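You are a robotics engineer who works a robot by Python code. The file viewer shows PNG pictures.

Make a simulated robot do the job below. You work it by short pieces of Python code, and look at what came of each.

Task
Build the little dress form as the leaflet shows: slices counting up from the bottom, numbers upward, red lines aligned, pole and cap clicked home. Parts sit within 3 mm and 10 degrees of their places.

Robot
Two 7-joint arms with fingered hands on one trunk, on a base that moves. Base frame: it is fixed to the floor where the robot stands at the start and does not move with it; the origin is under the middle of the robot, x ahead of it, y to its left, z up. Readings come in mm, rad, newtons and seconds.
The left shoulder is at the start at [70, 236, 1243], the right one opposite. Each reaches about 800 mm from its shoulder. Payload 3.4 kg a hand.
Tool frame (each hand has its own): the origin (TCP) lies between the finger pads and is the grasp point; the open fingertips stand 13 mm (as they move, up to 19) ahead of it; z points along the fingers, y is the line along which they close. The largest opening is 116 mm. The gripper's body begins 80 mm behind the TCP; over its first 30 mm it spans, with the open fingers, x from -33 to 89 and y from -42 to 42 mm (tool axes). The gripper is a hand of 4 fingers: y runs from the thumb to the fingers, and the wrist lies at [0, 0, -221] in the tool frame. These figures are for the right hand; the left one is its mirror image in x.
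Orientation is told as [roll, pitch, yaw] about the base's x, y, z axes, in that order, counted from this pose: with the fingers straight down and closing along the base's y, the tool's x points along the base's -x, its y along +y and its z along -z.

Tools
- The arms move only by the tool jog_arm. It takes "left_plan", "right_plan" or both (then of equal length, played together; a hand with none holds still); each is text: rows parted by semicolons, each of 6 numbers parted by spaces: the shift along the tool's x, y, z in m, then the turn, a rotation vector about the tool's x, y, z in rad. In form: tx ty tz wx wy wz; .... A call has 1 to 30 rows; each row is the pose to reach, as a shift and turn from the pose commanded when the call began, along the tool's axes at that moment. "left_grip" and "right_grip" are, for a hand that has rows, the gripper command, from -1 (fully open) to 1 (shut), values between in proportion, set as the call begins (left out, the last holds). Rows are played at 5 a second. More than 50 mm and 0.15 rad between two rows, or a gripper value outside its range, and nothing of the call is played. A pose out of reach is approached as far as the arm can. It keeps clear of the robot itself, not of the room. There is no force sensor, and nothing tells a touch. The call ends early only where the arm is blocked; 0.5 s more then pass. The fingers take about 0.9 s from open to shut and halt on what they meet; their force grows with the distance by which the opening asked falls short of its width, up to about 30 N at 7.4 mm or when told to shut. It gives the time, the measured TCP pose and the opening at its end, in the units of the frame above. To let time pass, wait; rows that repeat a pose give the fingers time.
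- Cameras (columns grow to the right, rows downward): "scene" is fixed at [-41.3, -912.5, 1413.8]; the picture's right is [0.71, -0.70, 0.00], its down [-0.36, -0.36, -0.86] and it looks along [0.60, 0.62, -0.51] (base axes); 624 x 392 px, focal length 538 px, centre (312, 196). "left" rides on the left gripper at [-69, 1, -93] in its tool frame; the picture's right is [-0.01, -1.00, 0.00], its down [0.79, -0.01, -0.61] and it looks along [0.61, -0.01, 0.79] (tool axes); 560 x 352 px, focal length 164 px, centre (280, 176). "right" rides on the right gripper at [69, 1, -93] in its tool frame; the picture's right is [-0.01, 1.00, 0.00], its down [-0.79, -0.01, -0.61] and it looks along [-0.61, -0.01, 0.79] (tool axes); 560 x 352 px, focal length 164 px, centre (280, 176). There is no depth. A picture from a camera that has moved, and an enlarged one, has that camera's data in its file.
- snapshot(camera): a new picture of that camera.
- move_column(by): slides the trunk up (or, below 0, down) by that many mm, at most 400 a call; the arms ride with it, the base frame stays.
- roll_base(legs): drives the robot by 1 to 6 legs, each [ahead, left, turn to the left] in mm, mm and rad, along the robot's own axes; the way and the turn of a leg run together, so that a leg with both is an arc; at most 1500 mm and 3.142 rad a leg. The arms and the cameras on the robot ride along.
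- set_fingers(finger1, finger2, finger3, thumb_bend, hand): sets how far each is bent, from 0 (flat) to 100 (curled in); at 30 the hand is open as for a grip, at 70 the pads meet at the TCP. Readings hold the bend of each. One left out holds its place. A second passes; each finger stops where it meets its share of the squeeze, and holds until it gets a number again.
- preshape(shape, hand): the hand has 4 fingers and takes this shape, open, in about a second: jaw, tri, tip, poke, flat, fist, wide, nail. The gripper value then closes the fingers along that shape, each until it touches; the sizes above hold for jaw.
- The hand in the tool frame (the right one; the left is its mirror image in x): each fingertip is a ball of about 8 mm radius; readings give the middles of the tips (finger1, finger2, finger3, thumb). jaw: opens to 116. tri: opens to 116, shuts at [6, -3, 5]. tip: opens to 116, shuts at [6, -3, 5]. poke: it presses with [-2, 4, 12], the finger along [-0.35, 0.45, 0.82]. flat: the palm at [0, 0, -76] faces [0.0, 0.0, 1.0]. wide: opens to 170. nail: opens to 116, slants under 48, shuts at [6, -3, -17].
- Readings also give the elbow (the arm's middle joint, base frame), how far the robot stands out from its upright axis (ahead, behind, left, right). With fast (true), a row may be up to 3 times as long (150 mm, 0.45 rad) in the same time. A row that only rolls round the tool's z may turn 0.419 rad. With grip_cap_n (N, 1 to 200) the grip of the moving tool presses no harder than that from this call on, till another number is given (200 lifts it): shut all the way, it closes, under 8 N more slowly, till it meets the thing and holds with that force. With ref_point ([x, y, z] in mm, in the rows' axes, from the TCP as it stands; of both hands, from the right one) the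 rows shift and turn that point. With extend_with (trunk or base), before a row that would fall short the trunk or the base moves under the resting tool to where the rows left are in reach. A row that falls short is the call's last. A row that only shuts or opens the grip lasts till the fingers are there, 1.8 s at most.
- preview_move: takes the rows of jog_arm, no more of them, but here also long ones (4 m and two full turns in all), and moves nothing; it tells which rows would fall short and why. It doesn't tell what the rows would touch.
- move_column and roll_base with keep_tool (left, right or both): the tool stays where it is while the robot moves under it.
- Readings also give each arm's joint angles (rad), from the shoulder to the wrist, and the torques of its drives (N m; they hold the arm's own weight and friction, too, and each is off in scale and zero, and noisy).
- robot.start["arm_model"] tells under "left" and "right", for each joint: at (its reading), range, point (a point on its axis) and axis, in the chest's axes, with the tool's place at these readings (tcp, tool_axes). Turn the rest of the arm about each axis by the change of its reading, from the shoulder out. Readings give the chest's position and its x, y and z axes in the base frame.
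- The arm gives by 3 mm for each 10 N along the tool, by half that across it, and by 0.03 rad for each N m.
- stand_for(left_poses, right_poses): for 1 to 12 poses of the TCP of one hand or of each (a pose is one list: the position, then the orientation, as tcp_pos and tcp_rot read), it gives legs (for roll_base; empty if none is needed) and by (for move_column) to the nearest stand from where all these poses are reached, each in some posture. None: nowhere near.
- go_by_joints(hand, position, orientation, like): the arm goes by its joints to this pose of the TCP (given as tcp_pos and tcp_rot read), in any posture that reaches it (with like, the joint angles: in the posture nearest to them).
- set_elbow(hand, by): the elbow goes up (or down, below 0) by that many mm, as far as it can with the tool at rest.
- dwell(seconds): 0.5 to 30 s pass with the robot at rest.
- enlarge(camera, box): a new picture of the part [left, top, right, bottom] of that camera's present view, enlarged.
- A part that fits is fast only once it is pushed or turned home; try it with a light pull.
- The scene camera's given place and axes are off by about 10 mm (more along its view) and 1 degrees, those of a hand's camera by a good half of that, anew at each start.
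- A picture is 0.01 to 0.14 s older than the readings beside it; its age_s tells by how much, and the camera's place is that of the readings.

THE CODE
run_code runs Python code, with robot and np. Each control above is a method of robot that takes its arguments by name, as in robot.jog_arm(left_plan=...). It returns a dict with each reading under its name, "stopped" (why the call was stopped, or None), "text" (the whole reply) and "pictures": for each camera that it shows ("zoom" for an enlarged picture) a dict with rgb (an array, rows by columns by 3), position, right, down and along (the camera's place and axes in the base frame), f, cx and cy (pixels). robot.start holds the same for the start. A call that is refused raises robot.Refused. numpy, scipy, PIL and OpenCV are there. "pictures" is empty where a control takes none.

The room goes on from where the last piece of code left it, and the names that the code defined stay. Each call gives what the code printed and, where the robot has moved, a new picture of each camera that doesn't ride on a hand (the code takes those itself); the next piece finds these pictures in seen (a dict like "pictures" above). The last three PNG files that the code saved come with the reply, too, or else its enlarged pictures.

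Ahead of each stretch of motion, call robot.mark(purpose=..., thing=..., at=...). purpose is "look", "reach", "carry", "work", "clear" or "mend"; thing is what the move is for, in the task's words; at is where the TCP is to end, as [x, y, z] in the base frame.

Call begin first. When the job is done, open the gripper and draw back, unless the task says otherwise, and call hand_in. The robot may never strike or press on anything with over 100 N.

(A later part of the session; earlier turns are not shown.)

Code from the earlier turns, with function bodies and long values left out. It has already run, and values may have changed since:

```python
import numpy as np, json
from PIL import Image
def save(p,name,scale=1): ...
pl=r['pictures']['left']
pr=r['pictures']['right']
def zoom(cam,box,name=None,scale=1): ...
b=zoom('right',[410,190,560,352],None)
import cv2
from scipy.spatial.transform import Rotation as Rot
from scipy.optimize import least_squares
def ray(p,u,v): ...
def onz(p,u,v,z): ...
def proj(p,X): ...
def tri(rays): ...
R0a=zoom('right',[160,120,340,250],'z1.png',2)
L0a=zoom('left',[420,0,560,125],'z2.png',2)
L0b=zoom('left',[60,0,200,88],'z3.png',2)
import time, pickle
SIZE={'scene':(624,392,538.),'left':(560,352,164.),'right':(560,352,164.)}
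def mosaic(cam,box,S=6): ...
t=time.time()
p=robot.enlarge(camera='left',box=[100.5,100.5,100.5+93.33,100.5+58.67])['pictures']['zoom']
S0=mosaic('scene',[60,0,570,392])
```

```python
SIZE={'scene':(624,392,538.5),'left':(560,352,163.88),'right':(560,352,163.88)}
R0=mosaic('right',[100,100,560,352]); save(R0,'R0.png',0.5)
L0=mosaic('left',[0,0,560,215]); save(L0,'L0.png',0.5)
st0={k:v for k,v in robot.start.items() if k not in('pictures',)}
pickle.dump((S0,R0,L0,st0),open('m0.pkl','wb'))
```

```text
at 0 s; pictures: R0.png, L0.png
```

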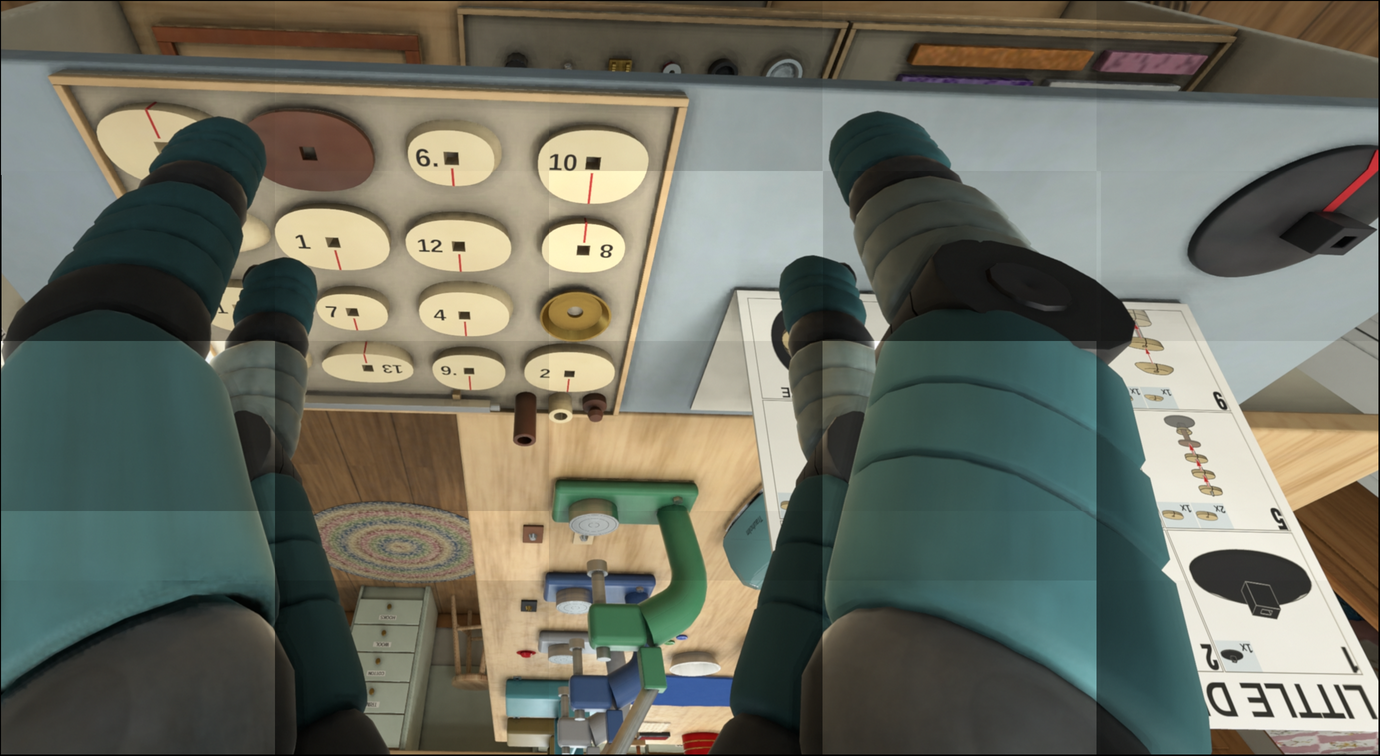

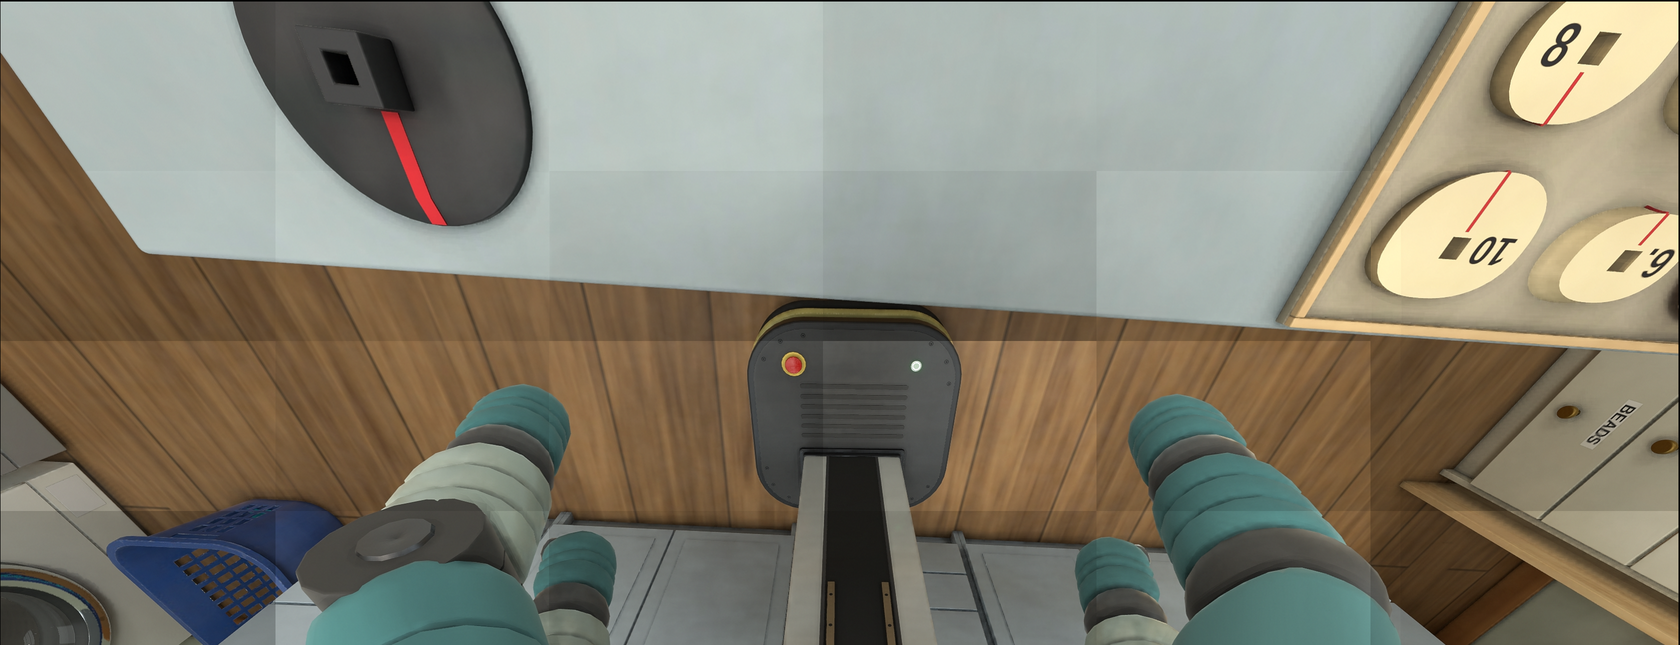

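```python
from scipy import ndimage as ndi
def quadfit(img,seed,rad=60,thr=None,debug=False):
    # dark quadrilateral on bright ground; returns 4 corners in continuous pixel coords
    x,y=int(seed[0]),int(seed[1]); x0=max(0,x-rad);y0=max(0,y-rad)
    g=img[y0:y+rad,x0:x+rad].astype(float); g=g[...,1]
    v0=np.median(g[y-y0-2:y-y0+3,x-x0-2:x-x0+3]); hi=np.percentile(g,70)
    if thr is None: thr=v0+(hi-v0)*0.62
    lab,n=ndi.label(g<thr); m=ndi.binary_fill_holes(lab==lab[y-y0,x-x0])
    up=4
    gu=cv2.resize(g,None,fx=up,fy=up,interpolation=cv2.INTER_LINEAR)
    mu=cv2.resize(ndi.binary_dilation(m).astype(np.uint8),None,fx=up,fy=up,interpolation=cv2.INTER_NEAREST)>0
    mu=ndi.binary_fill_holes(mu&(gu<thr))
    c=max(cv2.findContours(mu.astype(np.uint8),cv2.RETR_EXTERNAL,cv2.CHAIN_APPROX_NONE)[0],key=len)
    hull=cv2.convexHull(c)
    for e in np.linspace(0.01,0.15,40):
        q=cv2.approxPolyDP(hull,e*cv2.arcLength(hull,True),True)
        if len(q)<=4: break
    q=q[:,0].astype(float); c=c[:,0].astype(float)
    if len(q)!=4: return None
    for it in range(2):
        lines=[]
        for i in range(4):
            a,b=q[i],q[(i+1)%4]; L=np.linalg.norm(b-a); t=(b-a)/L; nn=np.array([-t[1],t[0]])
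            s=(c-a)@t/L; d=(c-a)@nn
            P=c[(s>0.15)&(s<0.85)&(abs(d)<max(6,0.1*L))]
            mm=P.mean(0); u=np.linalg.svd(P-mm,full_matrices=False)[2][1]
            lines.append((u,u@mm+0.5*np.sign(u@(mm-q.mean(0)))))
        q=np.array([np.linalg.solve(np.array([lines[i-1][0],lines[i][0]]),[lines[i-1][1],lines[i][1]]) for i in range(4)])
    return (q+0.5)/up+np.array([x0,y0])
def qcen(q):
    a=np.cross(np.r_[q[0],1],np.r_[q[2],1]);b=np.cross(np.r_[q[1],1],np.r_[q[3],1]);c=np.cross(a,b);return c[:2]/c[2]
seedS={10:(594,707),8:(703,658),2:(891,573),6:(711,790),12:(820,733),4:(921,681),9:(1011,635),'P':(846,885),1:(958,818),7:(1057,758),13:(1147,705),3:(1005,998),14:(1117,918),11:(1216,848),5:(1304,785)}
seedR={10:(593,163),8:(583,250),2:(569,373),6:(451,158),12:(458,246),4:(464,315),9:(469,371),1:(333,242),7:(352,312),13:(368,368)}
seedL={10:(1454,248),8:(1599,48),6:(1624,261)}
QS={k:quadfit(S0['rgb'],np.array(v)*2,thr=(38 if k=='P' else None)) for k,v in seedS.items()}
QR={k:quadfit(R0['rgb'],np.array(v)*2,rad=35) for k,v in seedR.items()}
QL={k:quadfit(L0['rgb'],np.array(v)*2) for k,v in seedL.items()}
for k in QR:
    rs=[ray(S0,*qcen(QS[k])),ray(R0,*qcen(QR[k]))]
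    print(k,*tri(rs))
    if k in QL:
        print('   SL',*tri([rs[0],ray(L0,*qcen(QL[k]))])); print('   RL',*tri([rs[1],ray(L0,*qcen(QL[k]))]))
def crop(p,c,rad,name=None,scale=3,pts=None):
    x,y=int(c[0]),int(c[1]); rx,ry=(rad,rad) if np.isscalar(rad) else rad
    im=Image.fromarray(p['rgb']).crop((x-rx,y-ry,x+rx,y+ry)).resize((int(2*rx*scale),int(2*ry*scale)),Image.BICUBIC)
    a=np.array(im)
    if pts is not None:
        for q in np.reshape(pts,(-1,2)): cv2.circle(a,(int(round((q[0]-x+rx)*scale-0.5)),int(round((q[1]-y+ry)*scale-0.5))),2,(0,255,0),-1)
    if name: Image.fromarray(a).save(name)
    return a
A=np.hstack([crop(S0,(205*2,380*2),70),crop(R0,(1335*2,235*2),70),crop(L0,(340*2,70*2),70)])
B=np.hstack([crop(S0,qcen(QS[10]),70,pts=QS[10]),crop(R0,qcen(QR[10]),70,pts=QR[10]),crop(L0,qcen(QL[10]),70,pts=QL[10])])
A=(255*(A/255.)**0.5).astype(np.uint8)
Image.fromarray(np.vstack([A,B])).save('a.png')
```

```text
10 [ 438.485 -302.643  887.223] [np.float64(12.158487617709422), np.float64(12.158487617709515)]
   SL [ 428.497 -314.305  894.183] [np.float64(10.00229026390273), np.float64(10.00229026390281)]
   RL [ 439.146 -307.186  908.117] [np.float64(0.8476967723916854), np.float64(0.8476967723917762)]
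8 [ 518.87  -308.139  891.332] [np.float64(14.547479625946062), np.float64(14.547479625946153)]
   SL [ 510.57  -317.007  893.864] [np.float64(11.40482409570016), np.float64(11.404824095700162)]
   RL [ 519.887 -310.621  910.029] [np.float64(1.7502532235326196), np.float64(1.7502532235326818)]
2 [ 675.046 -318.808  898.357] [np.float64(18.16320426219952), np.float64(18.163204262199557)]
6 [ 429.411 -410.31   893.207] [np.float64(12.439646645133932), np.float64(12.439646645133902)]
   SL [ 423.405 -415.601  895.375] [np.float64(9.914197099559086), np.float64(9.914197099559289)]
   RL [ 434.    -410.68   906.673] [np.float64(1.7034867357364094), np.float64(1.7034867357363377)]
12 [ 510.152 -414.112  895.411] [np.float64(14.446169400006884), np.float64(14.446169400007031)]
4 [ 589.793 -417.914  897.462] [np.float64(16.160007303422375), np.float64(16.16000730342221)]
9 [ 668.625 -421.859  899.259] [np.float64(17.671665010061), np.float64(17.67166501006105)]
1 [ 503.011 -517.582  897.871] [np.float64(14.259677861707148), np.float64(14.259677861707226)]
7 [ 583.19  -520.769  898.904] [np.float64(15.812661160062518), np.float64(15.81266116006258)]
13 [ 662.665 -524.182  899.943] [np.float64(17.242885476335655), np.float64(17.242885476335804)]
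at 0 s; pictures: a.png
```

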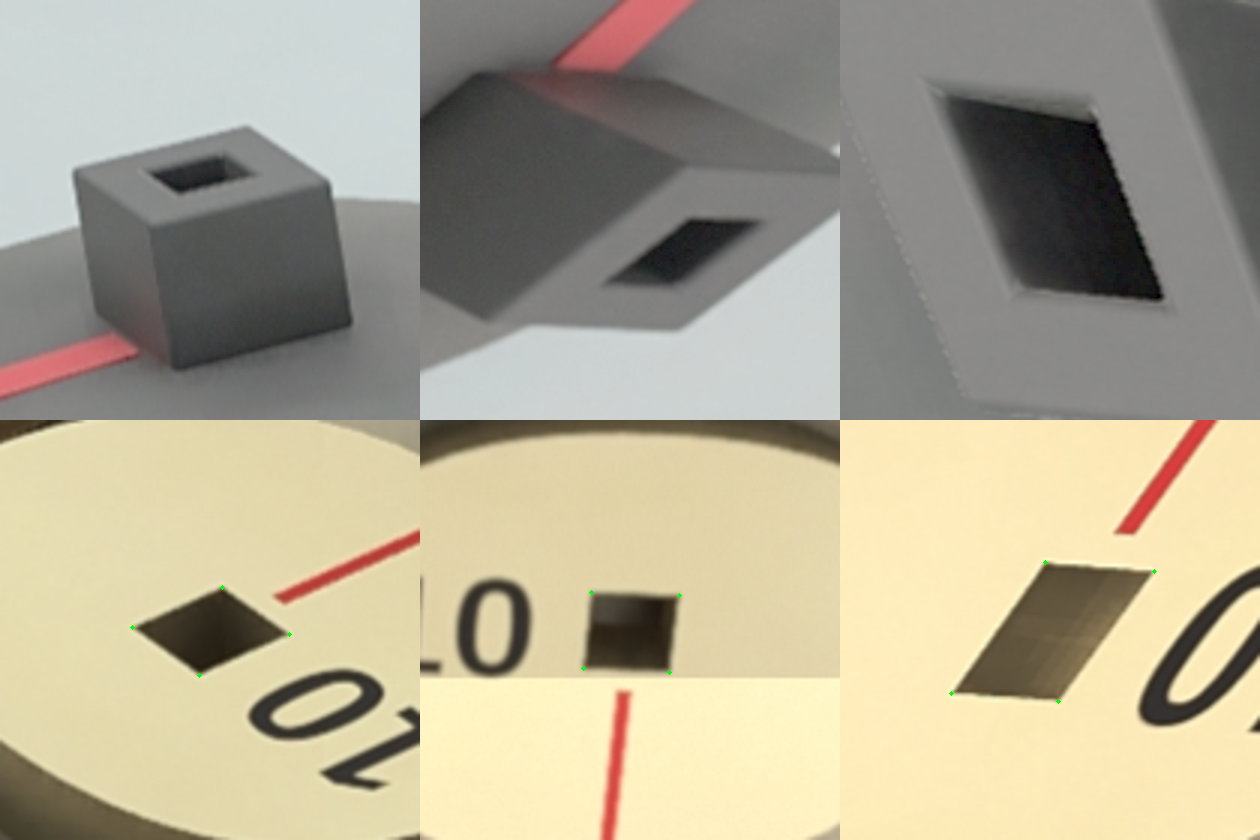

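```python
def sheet(items,name,rad=50,scale=3,cols=4,gamma=1.0):
    ims=[]
    for p,c in items:
        a=crop(p,c,rad,scale=scale).copy()
        if gamma!=1: a=(255*(a/255.)**gamma).astype(np.uint8)
        x0=int(c[0])-rad;y0=int(c[1])-rad
        step=20 if rad<=80 else 50
        for g in range((x0//step+1)*step,x0+2*rad,step):
            X=int((g-x0)*scale); cv2.line(a,(X,0),(X,6),(255,0,255),1); cv2.putText(a,str(g),(X-14,16),0,0.35,(255,0,255),1)
        for g in range((y0//step+1)*step,y0+2*rad,step):
            Y=int((g-y0)*scale); cv2.line(a,(0,Y),(6,Y),(255,0,255),1); cv2.putText(a,str(g),(8,Y+4),0,0.35,(255,0,255),1)
        ims.append(a)
    while len(ims)%cols: ims.append(np.zeros_like(ims[0]))
    Image.fromarray(np.vstack([np.hstack(ims[i:i+cols]) for i in range(0,len(ims),cols)])).save(name)
sheet([(S0,(936,1408)),(R0,(1372,188)),(L0,(2570,648)),(S0,(2096,2282)),(R0,(104,150)),(S0,(1254,1126)),(R0,(1472,580)),(S0,(1650,978)),(R0,(1384,816)),(S0,(2016,1036)),(R0,(1048,878)),(S0,(1920,1072)),(R0,(1122,830)),(S0,(1604,1250)),(R0,(1150,622)),(S0,(2200,830))],'a.png')
sheet([(S0,(640,770)),(S0,(780,730)),(S0,(980,950)),(S0,(1120,900)),(S0,(445,460)),(S0,(555,435))],'b.png',rad=70,cols=3,gamma=0.7)
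```

```text
at 0 s; pictures: a.png, b.png
```

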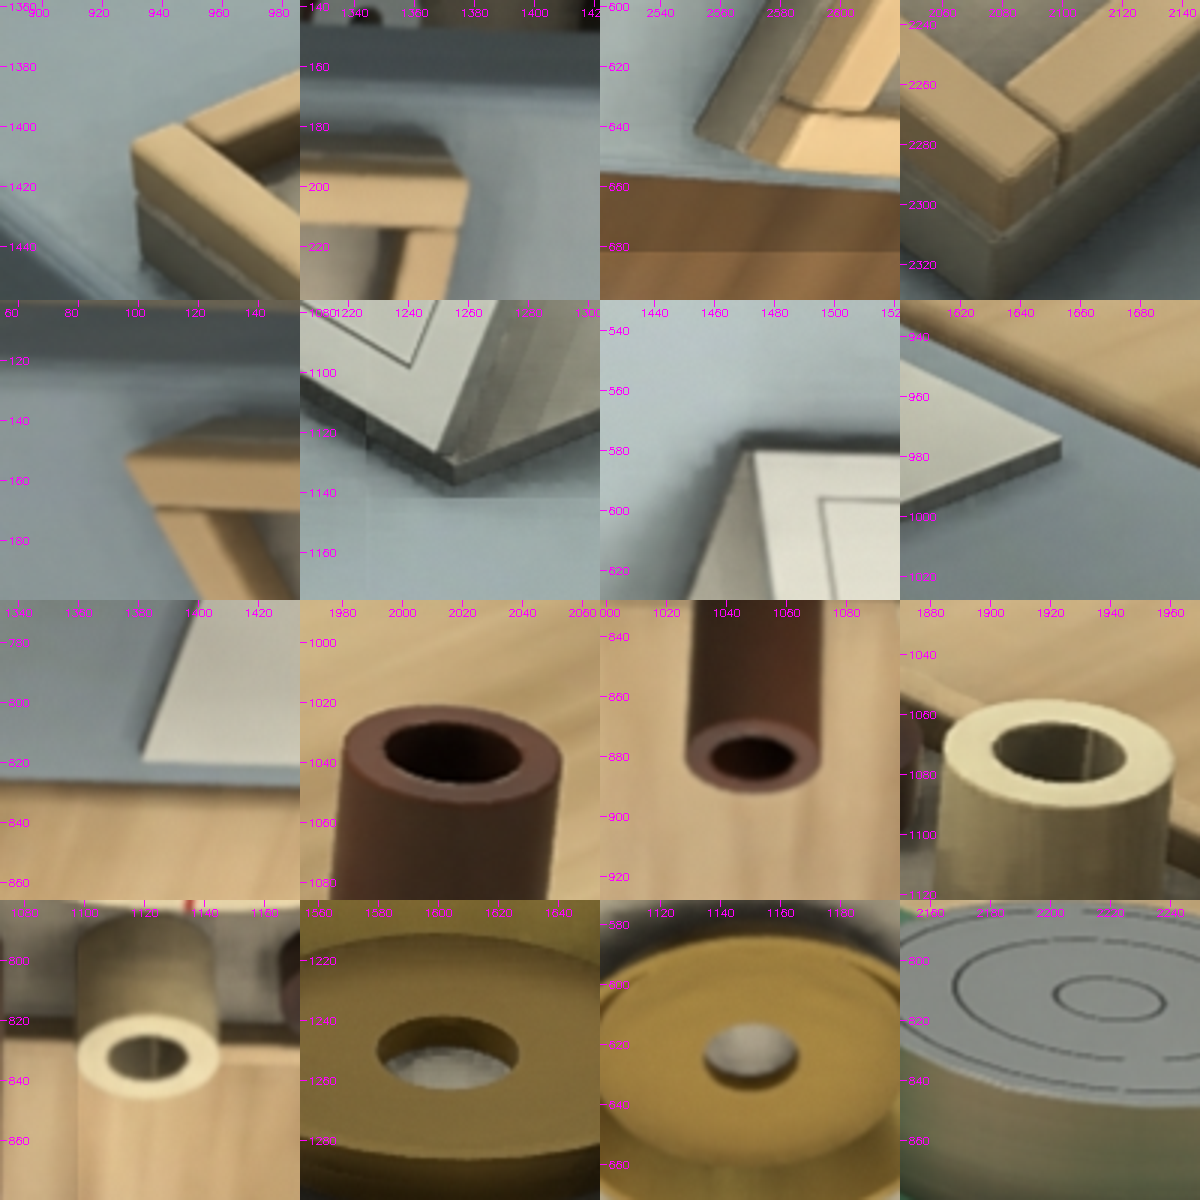

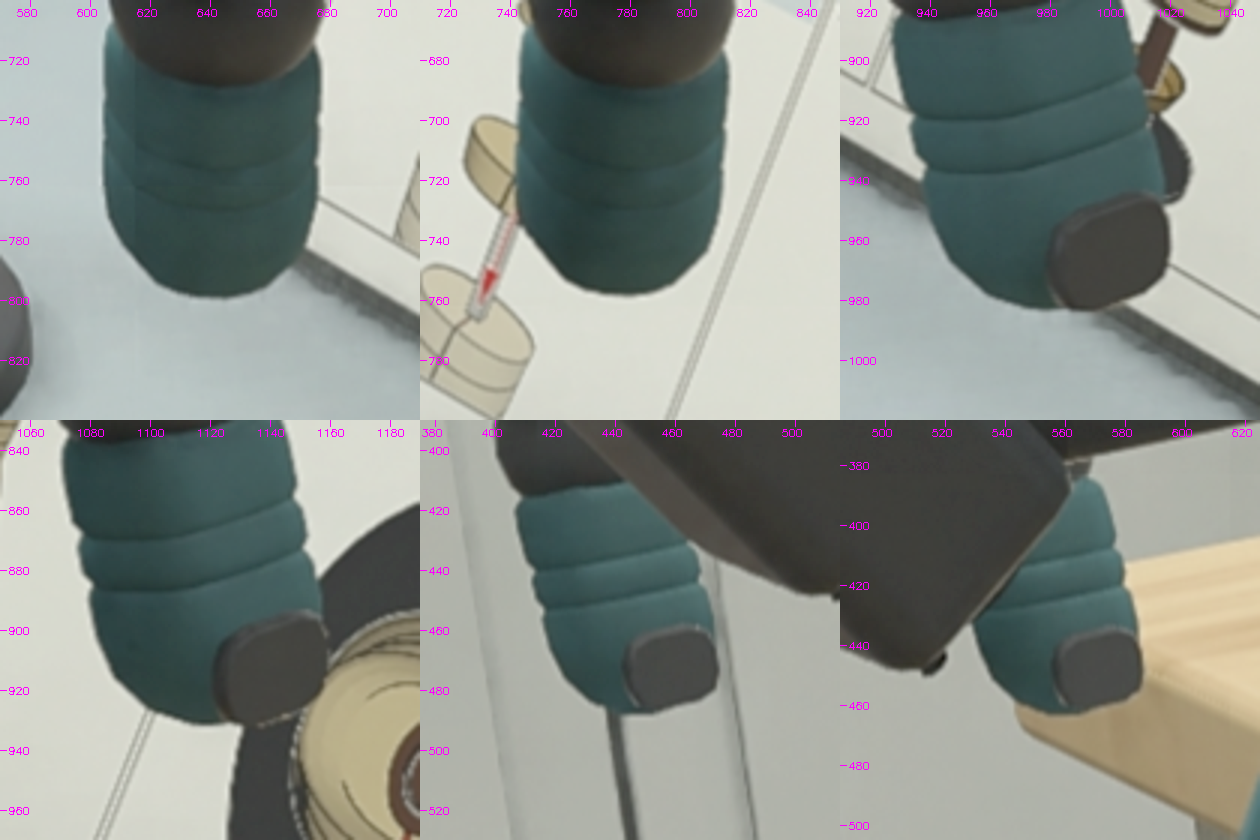

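```python
R_DOWN=np.diag([-1.,1,-1])
def rpy2R(r): return Rot.from_euler('xyz',r).as_matrix()@R_DOWN
def R2rpy(R): return Rot.from_matrix(R@R_DOWN.T).as_euler('xyz')
def ortho(M):
    U,_,V=np.linalg.svd(M); return U@V
def camR(p): return ortho(np.array([p['right'],p['down'],p['along']],float).T)
def tcp(st,h): return np.array(st[h+'_tcp_pos'],float),rpy2R(st[h+'_tcp_rot'])
for h,p in (('left',L0),('right',R0)):
    P,Rm=tcp(st0,h); print(h,Rm.T@(p['position']-P),'\n',(Rm.T@camR(p)).T)
print(robot.start['text'][-600:])
print(robot.start['pictures'].keys())
r=robot.snapshot(camera='right'); print(r.keys())
r=robot.preview_move(right_plan='0 0 0.01 0 0 0'); print(r)
```

```text
left [-68.795   1.817 -92.928] 
 [[-0.008 -1.     0.001]
 [ 0.794 -0.007 -0.608]
 [ 0.608 -0.004  0.794]]
right [ 67.094   0.294 -94.033] 
 [[-0.009  1.    -0.   ]
 [-0.794 -0.008 -0.608]
 [-0.608 -0.005  0.794]]
001, 0.001, 0.0]
right_opening: 115.9
right_shape: jaw
right_bend: [30.0, 30.0, 30.0, 30.0]
right_fingertips: [[19.1, 65.4, 5.3], [-18.7, 65.3, 5.3], [-19.1, -66.4, 5.2], [18.9, -65.6, 5.5]]
right_joint angles: [0.511, 1.785, -0.183, 2.272, -1.208, 1.7, 2.22]
right_joint torques: [3.7, 6.17, 4.55, -1.9, -0.01, 0.04, 0.02]
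right_elbow: [70.5, -504.2, 1304.7]
trunk travel left (down, up): [-750.0, 190.0]
robot x, y, heading: [-1.5, 4.2, 0.006]
stands out: [506.0, 263.0, 378.0, 578.0]
chest position: [1.9, -1.7, 1243.0]
chest axes: [[1.0, 0.0, -0.0022], [0.0, 1.0, 0.0012], [0.0022, -0.0012, 1.0]]
dict_keys(['scene', 'right', 'left'])
dict_keys(['stopped', 'text', 'taken', 'pictures'])
{'stopped': None, 'text': 'every row is in reach\nright fingertips at the last pose, as now bent (base frame): [[305.0, -279.0, 1116.0], [343.0, -279.0, 1116.0], [343.0, -411.0, 1116.0], [305.0, -411.0, 1116.0]]', 'every row is in reach': '', 'right fingertips at the last pose, as now bent (base frame)': [[305.0, -279.0, 1116.0], [343.0, -279.0, 1116.0], [343.0, -411.0, 1116.0], [305.0, -411.0, 1116.0]], 'pictures': {}}
at 0 s; pictures: scene
```

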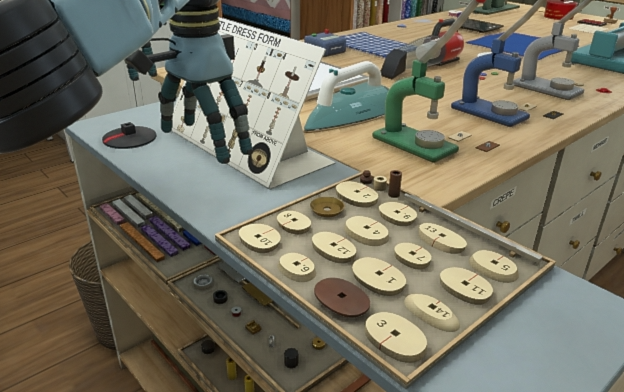

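```python
def adj(p,d):
    # d: 3 shift (camera axes, mm) + 3 rot (camera axes)
    Rc=camR(p); q=dict(p); q['position']=np.array(p['position'],float)+Rc@d[:3]
    R2=Rc@Rot.from_rotvec(d[3:]).as_matrix(); q['right'],q['down'],q['along']=R2.T; return q
def order(p,q,z=908):
    W=np.array([onz(p,*c,z) for c in q]); c=W.mean(0)
    a=np.arctan2(W[:,1]-c[1],W[:,0]-c[0]); return q[np.argsort(a)]   # (-,-),(+,-),(+,+),(-,+)
SQ=np.array([[-1,-1],[1,-1],[1,1],[-1,1]])/2.
def square(c,z,s,yaw):
    R=np.array([[np.cos(yaw),-np.sin(yaw)],[np.sin(yaw),np.cos(yaw)]])
    return np.c_[c+SQ@R.T*s,np.full(4,z)]
cams0={'S':S0,'R':R0,'L':L0}
holes={k:{} for k in QS}
for n,Q in (('S',QS),('R',QR),('L',QL)):
    for k,q in Q.items():
        if q is not None: holes[k][n]=order(cams0[n],q)
boss={'S':order(S0,np.array([(146,170),(226,152),(255,176),(176,196)])/3+[340,690],930),
      'R':order(R0,np.array([(266,217),(348,219),(262,290),(177,286)])/3+[2600,400],930),
      'L':order(L0,np.array([(80,78),(257,103),(338,314),(168,299)])/3+[610,70],930)}
pts={'trayNL':{'S':(930.5,1406.5),'R':(1377,197.5),'L':(2579.5,653)},
     'trayNR':{'S':(2082,2289),'R':(96.5,152.5)},
     'leafFR':{'S':(1240.5,1098.5),'R':(1495.3,596)},
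     'leafBR':{'S':(1653.5,974),'R':(1381.5,819.7)},
     'sleeve':{'S':(2017.2,1037.3),'R':(1049,880.2)},
     'neck':{'S':(1923,1073),'R':(1121.3,832.2)},
     'dish':{'S':(1603.3,1250.7),'R':(1150,624.3)}}
def tips(st,h):
    P,Rm=tcp(st,h); return P+np.array(st[h+'_fingertips'])@Rm.T
TR=tips(st0,'right');TL=tips(st0,'left'); print(TR,TL)
tipobs=[(TR[0],(640,764)),(TR[1],(778,724)),(TR[3],(975,948)),(TR[2],(1116,897)),(TL[2],(445,460)),(TL[3],(557,437))]
keys=[k for k in holes if k!='P']; pk=list(pts)
def unpack(x):
    C={n:adj(cams0[n],x[6*i:6*i+6]) for i,n in enumerate('SRL')}
    z,s=x[18:20]; H=x[20:20+3*len(keys)].reshape(-1,3); o=20+3*len(keys)
    B=x[o:o+5]; Pp=x[o+5:].reshape(-1,3); return C,z,s,H,B,Pp
def res(x):
    C,z,s,H,B,Pp=unpack(x); r=[]
    for i,sg in enumerate(([10,10,15,.017,.017,.017],[4,4,5,.008,.008,.008],[4,4,5,.008,.008,.008])): r+=list(x[6*i:6*i+6]/sg)
    for k,h in zip(keys,H):
        for n,q in holes[k].items(): r+=list(((proj(C[n],square(h[:2],z,s,h[2]))-q)/1.0).ravel())
    for n,q in boss.items(): r+=list(((proj(C[n],square(B[:2],B[2],B[3],B[4]))-q)/1.2).ravel())
    for k,X in zip(pk,Pp):
        for n,q in pts[k].items(): r+=list((proj(C[n],X)-q)/1.0)
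    r.append((Pp[0,2]-Pp[1,2])/0.5)
    for X,q in tipobs: r+=list((proj(C['S'],X)-q)/6)
    return np.array(r)
x0=np.r_[np.zeros(18),908,11,np.ravel([[*onz(S0,*qcen(QS[k]),895)[:2],0] for k in keys]),480,200,930,13,0,np.ravel([onz(S0,*pts[k]['S'],895) for k in pk])]
sol=least_squares(res,x0,x_scale='jac'); C,z,s,H,B,Pp=unpack(sol.x)
print('rms',np.sqrt(np.mean(sol.fun**2)),'\ncams',sol.x[:18].reshape(3,6),'\nz,s',z,s,'boss',B)
cov=np.linalg.inv(sol.jac.T@sol.jac); print('sd',np.sqrt(np.diag(cov))[:23])
for k,h in zip(keys,H): print(k,h[:2],np.degrees(h[2]).round(1))
for k,X in zip(pk,Pp): print(k,X)
print(sol.fun[-12:]*6)
```

```text
[[ 305.395 -280.195 1125.285]
 [ 343.195 -280.295 1125.247]
 [ 343.595 -411.995 1125.215]
 [ 305.594 -411.194 1124.953]] [[ 428.138  100.229 1123.352]
 [ 389.439   99.99  1123.313]
 [ 390.172  -32.709 1122.748]
 [ 428.17   -32.073 1123.787]]
rms 0.4055058212079205 
cams [[  3.377   1.74  -10.95    0.017   0.01   -0.012]
 [ -1.428  -5.759   8.598   0.012  -0.01   -0.002]
 [ -0.556   0.574   6.273  -0.003   0.007  -0.002]] 
z,s 899.7334165277438 10.692945177375377 boss [499.548 260.338 915.703  11.761  -0.08 ]
sd [2.378 1.353 6.099 0.001 0.003 0.002 2.159 0.996 1.89  0.002 0.002 0.003 3.188 1.973 1.933 0.003 0.003 0.003 2.021 0.087 1.646 2.286 0.012]
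10 [ 434.663 -313.124] -2.9
8 [ 516.26  -317.022] -2.8
2 [ 679.82  -324.872] -3.0
6 [ 429.68  -415.746] -2.9
12 [ 511.358 -419.683] -2.8
4 [ 593.062 -423.625] -2.5
9 [ 674.775 -427.567] -2.5
1 [ 506.406 -522.357] -2.8
7 [ 588.089 -526.319] -2.5
13 [ 669.797 -530.264] -2.7
3 [ 419.631 -621.145] -2.7
14 [ 501.36  -625.096] -2.8
11 [ 583.099 -629.033] -2.5
5 [ 664.838 -632.969] -2.8
trayNL [ 389.388 -249.981  892.963]
trayNR [ 368.896 -679.279  893.219]
leafFR [ 580.479 -164.207  891.384]
leafBR [ 769.442 -182.033  882.875]
sleeve [ 738.803 -371.714  937.799]
neck [ 740.588 -333.522  909.221]
dish [ 597.691 -321.239  891.901]
[-1.987  3.241 -1.942  2.975 -0.733 -2.111  3.678 -2.474 -0.528  6.03   0.12   0.153]
at 0 s; pictures: none, as the robot has not moved
```

```python
Sc,Rc_,Lc=C['S'],C['R'],C['L']; ZT=z
def rectify(p,z,xr,yr,res=0.5,yaw=0,c=None):
    # image up = +x, image left = +y
    xs=np.arange(xr[1],xr[0],-res)-res/2; ys=np.arange(yr[1],yr[0],-res)-res/2
    Y,X=np.meshgrid(ys,xs)
    if c is not None:
        X,Y=c[0]+X*np.cos(yaw)-Y*np.sin(yaw),c[1]+X*np.sin(yaw)+Y*np.cos(yaw)
    uv=proj(p,np.stack([X,Y,np.full_like(X,z)],-1)).astype(np.float32)-0.5
    return cv2.remap(p['rgb'],uv[...,0],uv[...,1],cv2.INTER_LINEAR)
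def grid(a,xr,yr,res,step=50):
    a=a.copy()
    for x in range(int(np.ceil(xr[0]/step))*step,int(xr[1]),step):
        v=int((xr[1]-x)/res); cv2.line(a,(0,v),(a.shape[1],v),(255,0,255),1); cv2.putText(a,str(x),(2,v-2),0,0.4,(255,0,255),1)
    for y in range(int(np.ceil(yr[0]/step))*step,int(yr[1]),step):
        u=int((yr[1]-y)/res); cv2.line(a,(u,0),(u,a.shape[0]),(255,0,255),1); cv2.putText(a,str(y),(u+2,12),0,0.4,(255,0,255),1)
    return a
a=rectify(Sc,ZT,(340,800),(-740,-220),0.4); Image.fromarray(grid(a,(340,800),(-740,-220),0.4)).save('a.png')
HP={k:h.copy() for k,h in zip(keys,H)}
sheet([(S0,(2100,1185)),(S0,(2860,1550)),(S0,(1838,1062)),(S0,(2178,1255)),(S0,(2715,1525)),(S0,(2008,1150)),(R0,(975,812)),(R0,(1190,815))],'b.png',rad=60,scale=3,gamma=0.8)
sheet([(S0,(1604,1240)),(S0,(1692,1790))],'c.png',rad=180,scale=2,cols=2,gamma=0.7)
```

```text
at 0 s; pictures: a.png, b.png, c.png
```

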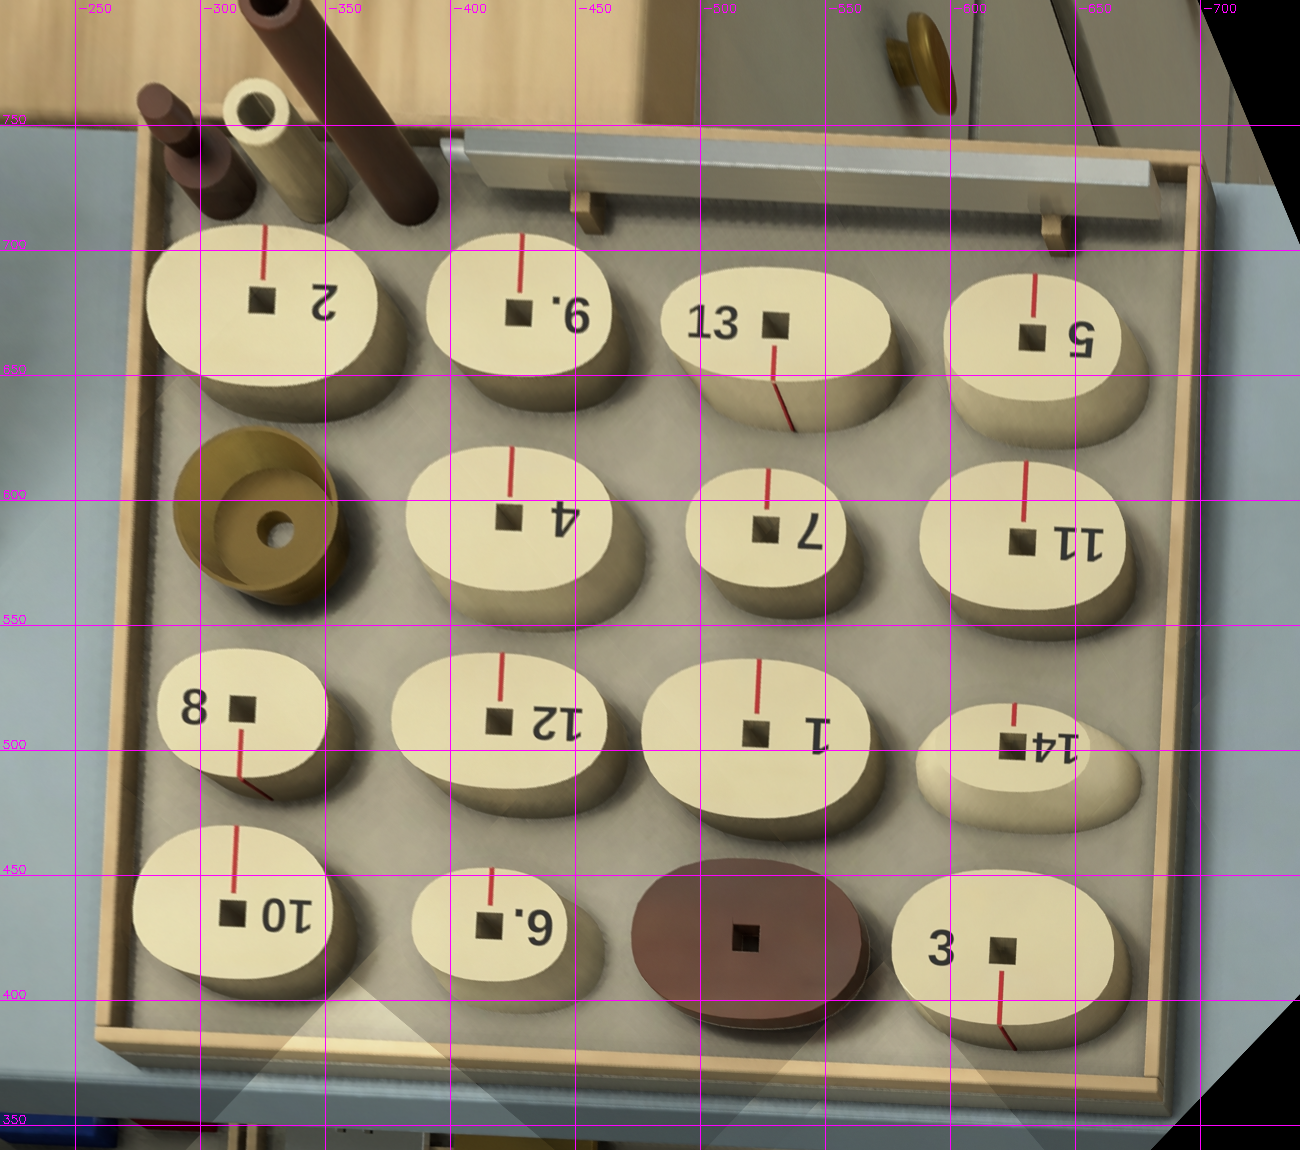

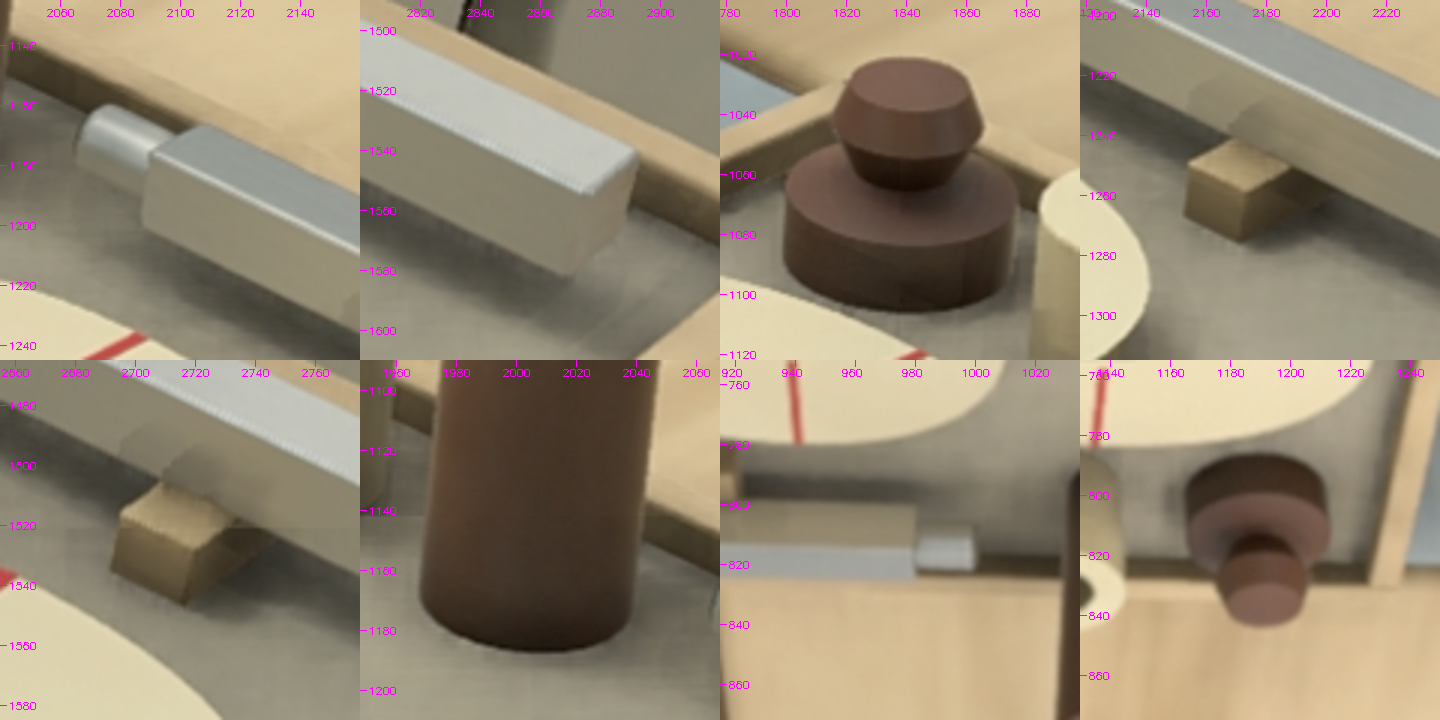

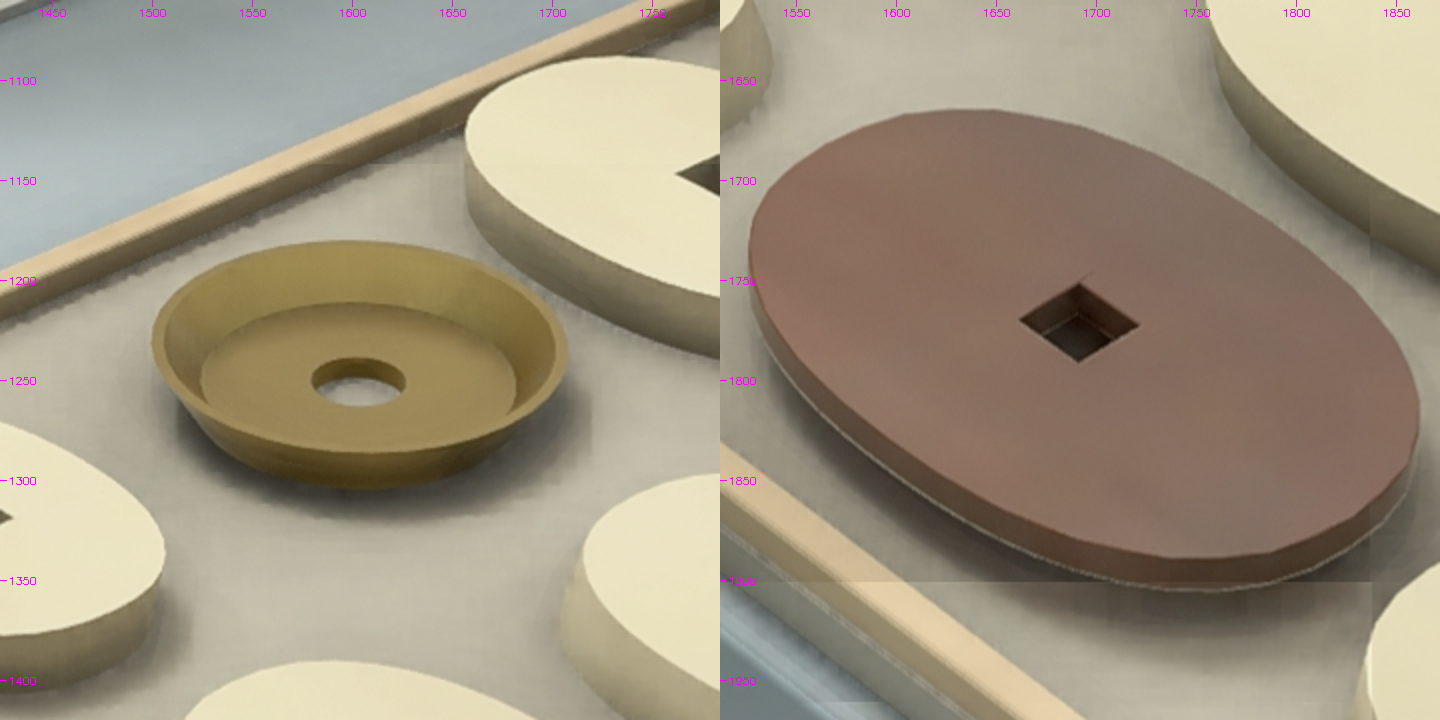

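```python
def corr(p,name): return adj(p,sol.x[:18].reshape(3,6)['SRL'.index(name)])
prc=corr(dict(pr,f=163.88),'R')
print('button',tri([ray(Lc,793*2,364*2),ray(prc,783/2,31/2)]),'led',tri([ray(Lc,916*2,366*2),ray(prc,668/2,34/2)]))
zb=tri([ray(Lc,793*2,364*2),ray(prc,783/2,31/2)])[0][2]
for zz in (zb,zb-60,0): print(zz,'front',onz(prc,720/2,87/2,zz),onz(Lc,855*2,312*2,zz),'sides',onz(Lc,748*2,375*2,zz),onz(Lc,961*2,375*2,zz))
def onvert(p,u,v,xy):
    o,d=ray(p,u,v); t=((xy-o[:2])@d[:2])/(d[:2]@d[:2]); return o+d*t
print('sleeve bottom',onvert(Sc,2003.5,1169,Pp[4,:2]))
print('tray corner bottom',onvert(Sc,933.5,1445,Pp[0,:2]),onvert(Sc,2078,2334,Pp[1,:2]))
# pole corners
print('pole peg-end top near',tri([ray(Sc,2091,1176),ray(Rc_,980,813.5)]),'top far',tri([ray(Sc,2109,1166),ray(Rc_,980.5,824.5)]),'bot near',tri([ray(Sc,2087.5,1199),ray(Rc_,980,799.5)]))
zp=tri([ray(Sc,2091,1176),ray(Rc_,980,813.5)])[0][2]
print('foot end top',onz(Sc,2876,1554,zp),onz(Sc,2893,1541,zp), onvert(Sc,2869.5,1582,onz(Sc,2876,1554,zp)[:2]))
print('cap top',tri([ray(Sc,1840,1029.5),ray(Rc_,1190.5,836.5)]))
ZTAB=879
print('table edge',onz(Lc,150*2,253*2,ZTAB),onz(Lc,800*2,297*2,ZTAB),onz(Lc,1250*2,326*2,ZTAB),onz(Lc,0,55*2,ZTAB))
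print('leaflet foot',onz(Sc,1256,1138,ZTAB),onz(Sc,1653,980,ZTAB),onz(Sc,2*336,2*395,ZTAB),onz(Rc_,2*1185,2*303,ZTAB))
o,d=ray(Sc,2*793,2*146); 
n=np.array([np.sin(np.radians(5.4)),np.cos(np.radians(5.4)),0]); F=onz(Sc,1256,1138,ZTAB); print('leaflet top right',o+d*((F-o)@n)/(d@n))
for u,v in ((233,2),(490,2),(532,130),(450,226),(300,150)): print('stand rim',onz(Lc,2*u,2*v,ZTAB+6))
print('boss outer',[onz(Lc,2*u,2*v,B[2]) for u,v in ((296,25),(357,32),(383,108),(327,102))], onvert(Lc,2*413,2*111,onz(Lc,2*383,2*108,B[2])[:2]))
```

```text
button (array([134.055, 123.669, 239.759]), [np.float64(0.07887288978683975), np.float64(0.07887288978683399)]) led (array([ 135.374, -121.493,  244.324]), [np.float64(0.3534056566682666), np.float64(0.35340565666818896)])
239.7593598537511 front [225.645  15.295 239.759] [233.512   3.302 239.759] sides [110.343 215.654 239.759] [ 116.45  -215.112  239.759]
179.7593598537511 front [223.644  37.59  179.759] [218.751   1.292 179.759] sides [ 88.016 226.687 179.759] [  94.498 -230.539  179.759]
0 front [217.651 104.387   0.   ] [174.526  -4.731   0.   ] sides [ 21.124 259.742   0.   ] [  28.73  -276.756    0.   ]
sleeve bottom [ 738.815 -371.73   888.298]
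tray corner bottom [ 389.366 -249.967  879.563] [ 369.181 -679.767  880.175]
pole peg-end top near (array([ 732.766, -410.17 ,  903.318]), [np.float64(0.5510624994171229), np.float64(0.5510624994172605)]) top far (array([ 742.058, -410.541,  903.801]), [np.float64(0.3843893375562366), np.float64(0.38438933755598303)]) bot near (array([ 731.428, -410.769,  895.516]), [np.float64(0.5159942100141529), np.float64(0.5159942100139042)])
foot end top [ 720.837 -681.188  903.318] [ 730.028 -681.682  903.318] [ 720.925 -681.469  894.036]
cap top (array([ 740.651, -296.282,  911.778]), [np.float64(0.1562474830775689), np.float64(0.15624748307762656)])
table edge [418.31  452.189 879.   ] [399.275  60.01  879.   ] [ 385.813 -235.778  879.   ] [505.122 453.736 879.   ]
leaflet foot [ 580.476 -171.955  879.   ] [ 771.37  -180.139  879.   ] [598.482 228.713 879.   ] [602.005 256.641 879.   ]
leaflet top right [ 719.534 -185.1   1148.484]
stand rim [524.354 319.457 885.   ]
stand rim [526.125 199.702 885.   ]
stand rim [479.734 197.164 885.   ]
stand rim [435.712 260.296 885.   ]
stand rim [469.572 324.046 885.   ]
boss outer [array([513.13 , 271.112, 915.703]), array([511.353, 246.058, 915.703]), array([486.18 , 248.638, 915.703]), array([487.932, 273.368, 915.703])] [486.083 248.643 895.448]
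at 0 s; pictures: none, as the robot has not moved
```

```python
AM=robot.start['arm_model']
def fk(h,q,full=False):
    m=AM[h]; R=np.eye(3); t=np.zeros(3); pts_=[];axs=[]
    for i in range(7):
        a=np.array(m['axis'][i],float);a/=np.linalg.norm(a); p=np.array(m['point'][i],float)
        pts_.append(R@p+t); axs.append(R@a)
        Ri=Rot.from_rotvec(a*(q[i]-m['at'][i])).as_matrix()
        t=t+R@(p-Ri@p); R=R@Ri
    P=R@np.array(m['tcp'])+t; Rt=R@ortho(np.array(m['tool_axes'],float).T)
    return (P,Rt,np.array(pts_),np.array(axs)) if full else (P,Rt)
def Rz(a): return Rot.from_rotvec([0,0,a]).as_matrix()
def Rx(a): return Rot.from_rotvec([a,0,0]).as_matrix()
def Ry(a): return Rot.from_rotvec([0,a,0]).as_matrix()
def ik(h,P,R,stance,q0,wreg=0.02):
    bx,by,psi,zc=stance; Rb=Rz(psi); Pc=Rb.T@(np.array(P)-[bx,by,zc]); Rc=Rb.T@R
    rg=np.array(AM[h]['range']); q0=np.clip(q0,rg[:,0]+1e-3,rg[:,1]-1e-3)
    def f(q):
        p,r=fk(h,q); return np.r_[(p-Pc)/100,Rot.from_matrix(r@Rc.T).as_rotvec()*2,wreg*0.1*(q-q0)]
    s=least_squares(f,q0,bounds=(rg[:,0],rg[:,1]),max_nfev=60)
    p,r,pt,_=fk(h,s.x,True)
    return s.x,np.linalg.norm(s.fun[:6])*100,Rb@pt[3]+[bx,by,zc]
q=np.array(AM['right']['at']); P,Rt,pt,ax=fk('right',q,True)
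for j4 in (0.035,0.2,0.4,0.6,0.8,2.51):
    q2=q.copy();q2[3]=j4; pt=fk('right',q2,True)[2]; print(j4,np.linalg.norm(pt[5]-pt[1]))
a=rectify(Lc,232,(-350,450),(-400,400),1.0); b=rectify(prc,232,(-350,450),(-400,400),1.0)
Image.fromarray(np.hstack([grid(a,(-350,450),(-400,400),1.0),grid(b,(-350,450),(-400,400),1.0)])).save('a.png')
# shelf front at floor level from the right camera
print([onz(prc,u/2,v/2,0) for u,v in ((410,152),(600,158),(820,168))])
```

```text
0.035 577.9233456422389
0.2 579.8580140216608
0.4 576.9296266750972
0.6 568.2523004384243
0.8 553.9134647064315
2.51 235.43744166913055
[array([ 365.433, -835.66 ,    0.   ]), array([ 389.931, -229.858,    0.   ]), array([427.35 , 484.096,   0.   ])]
at 0 s; pictures: a.png
```

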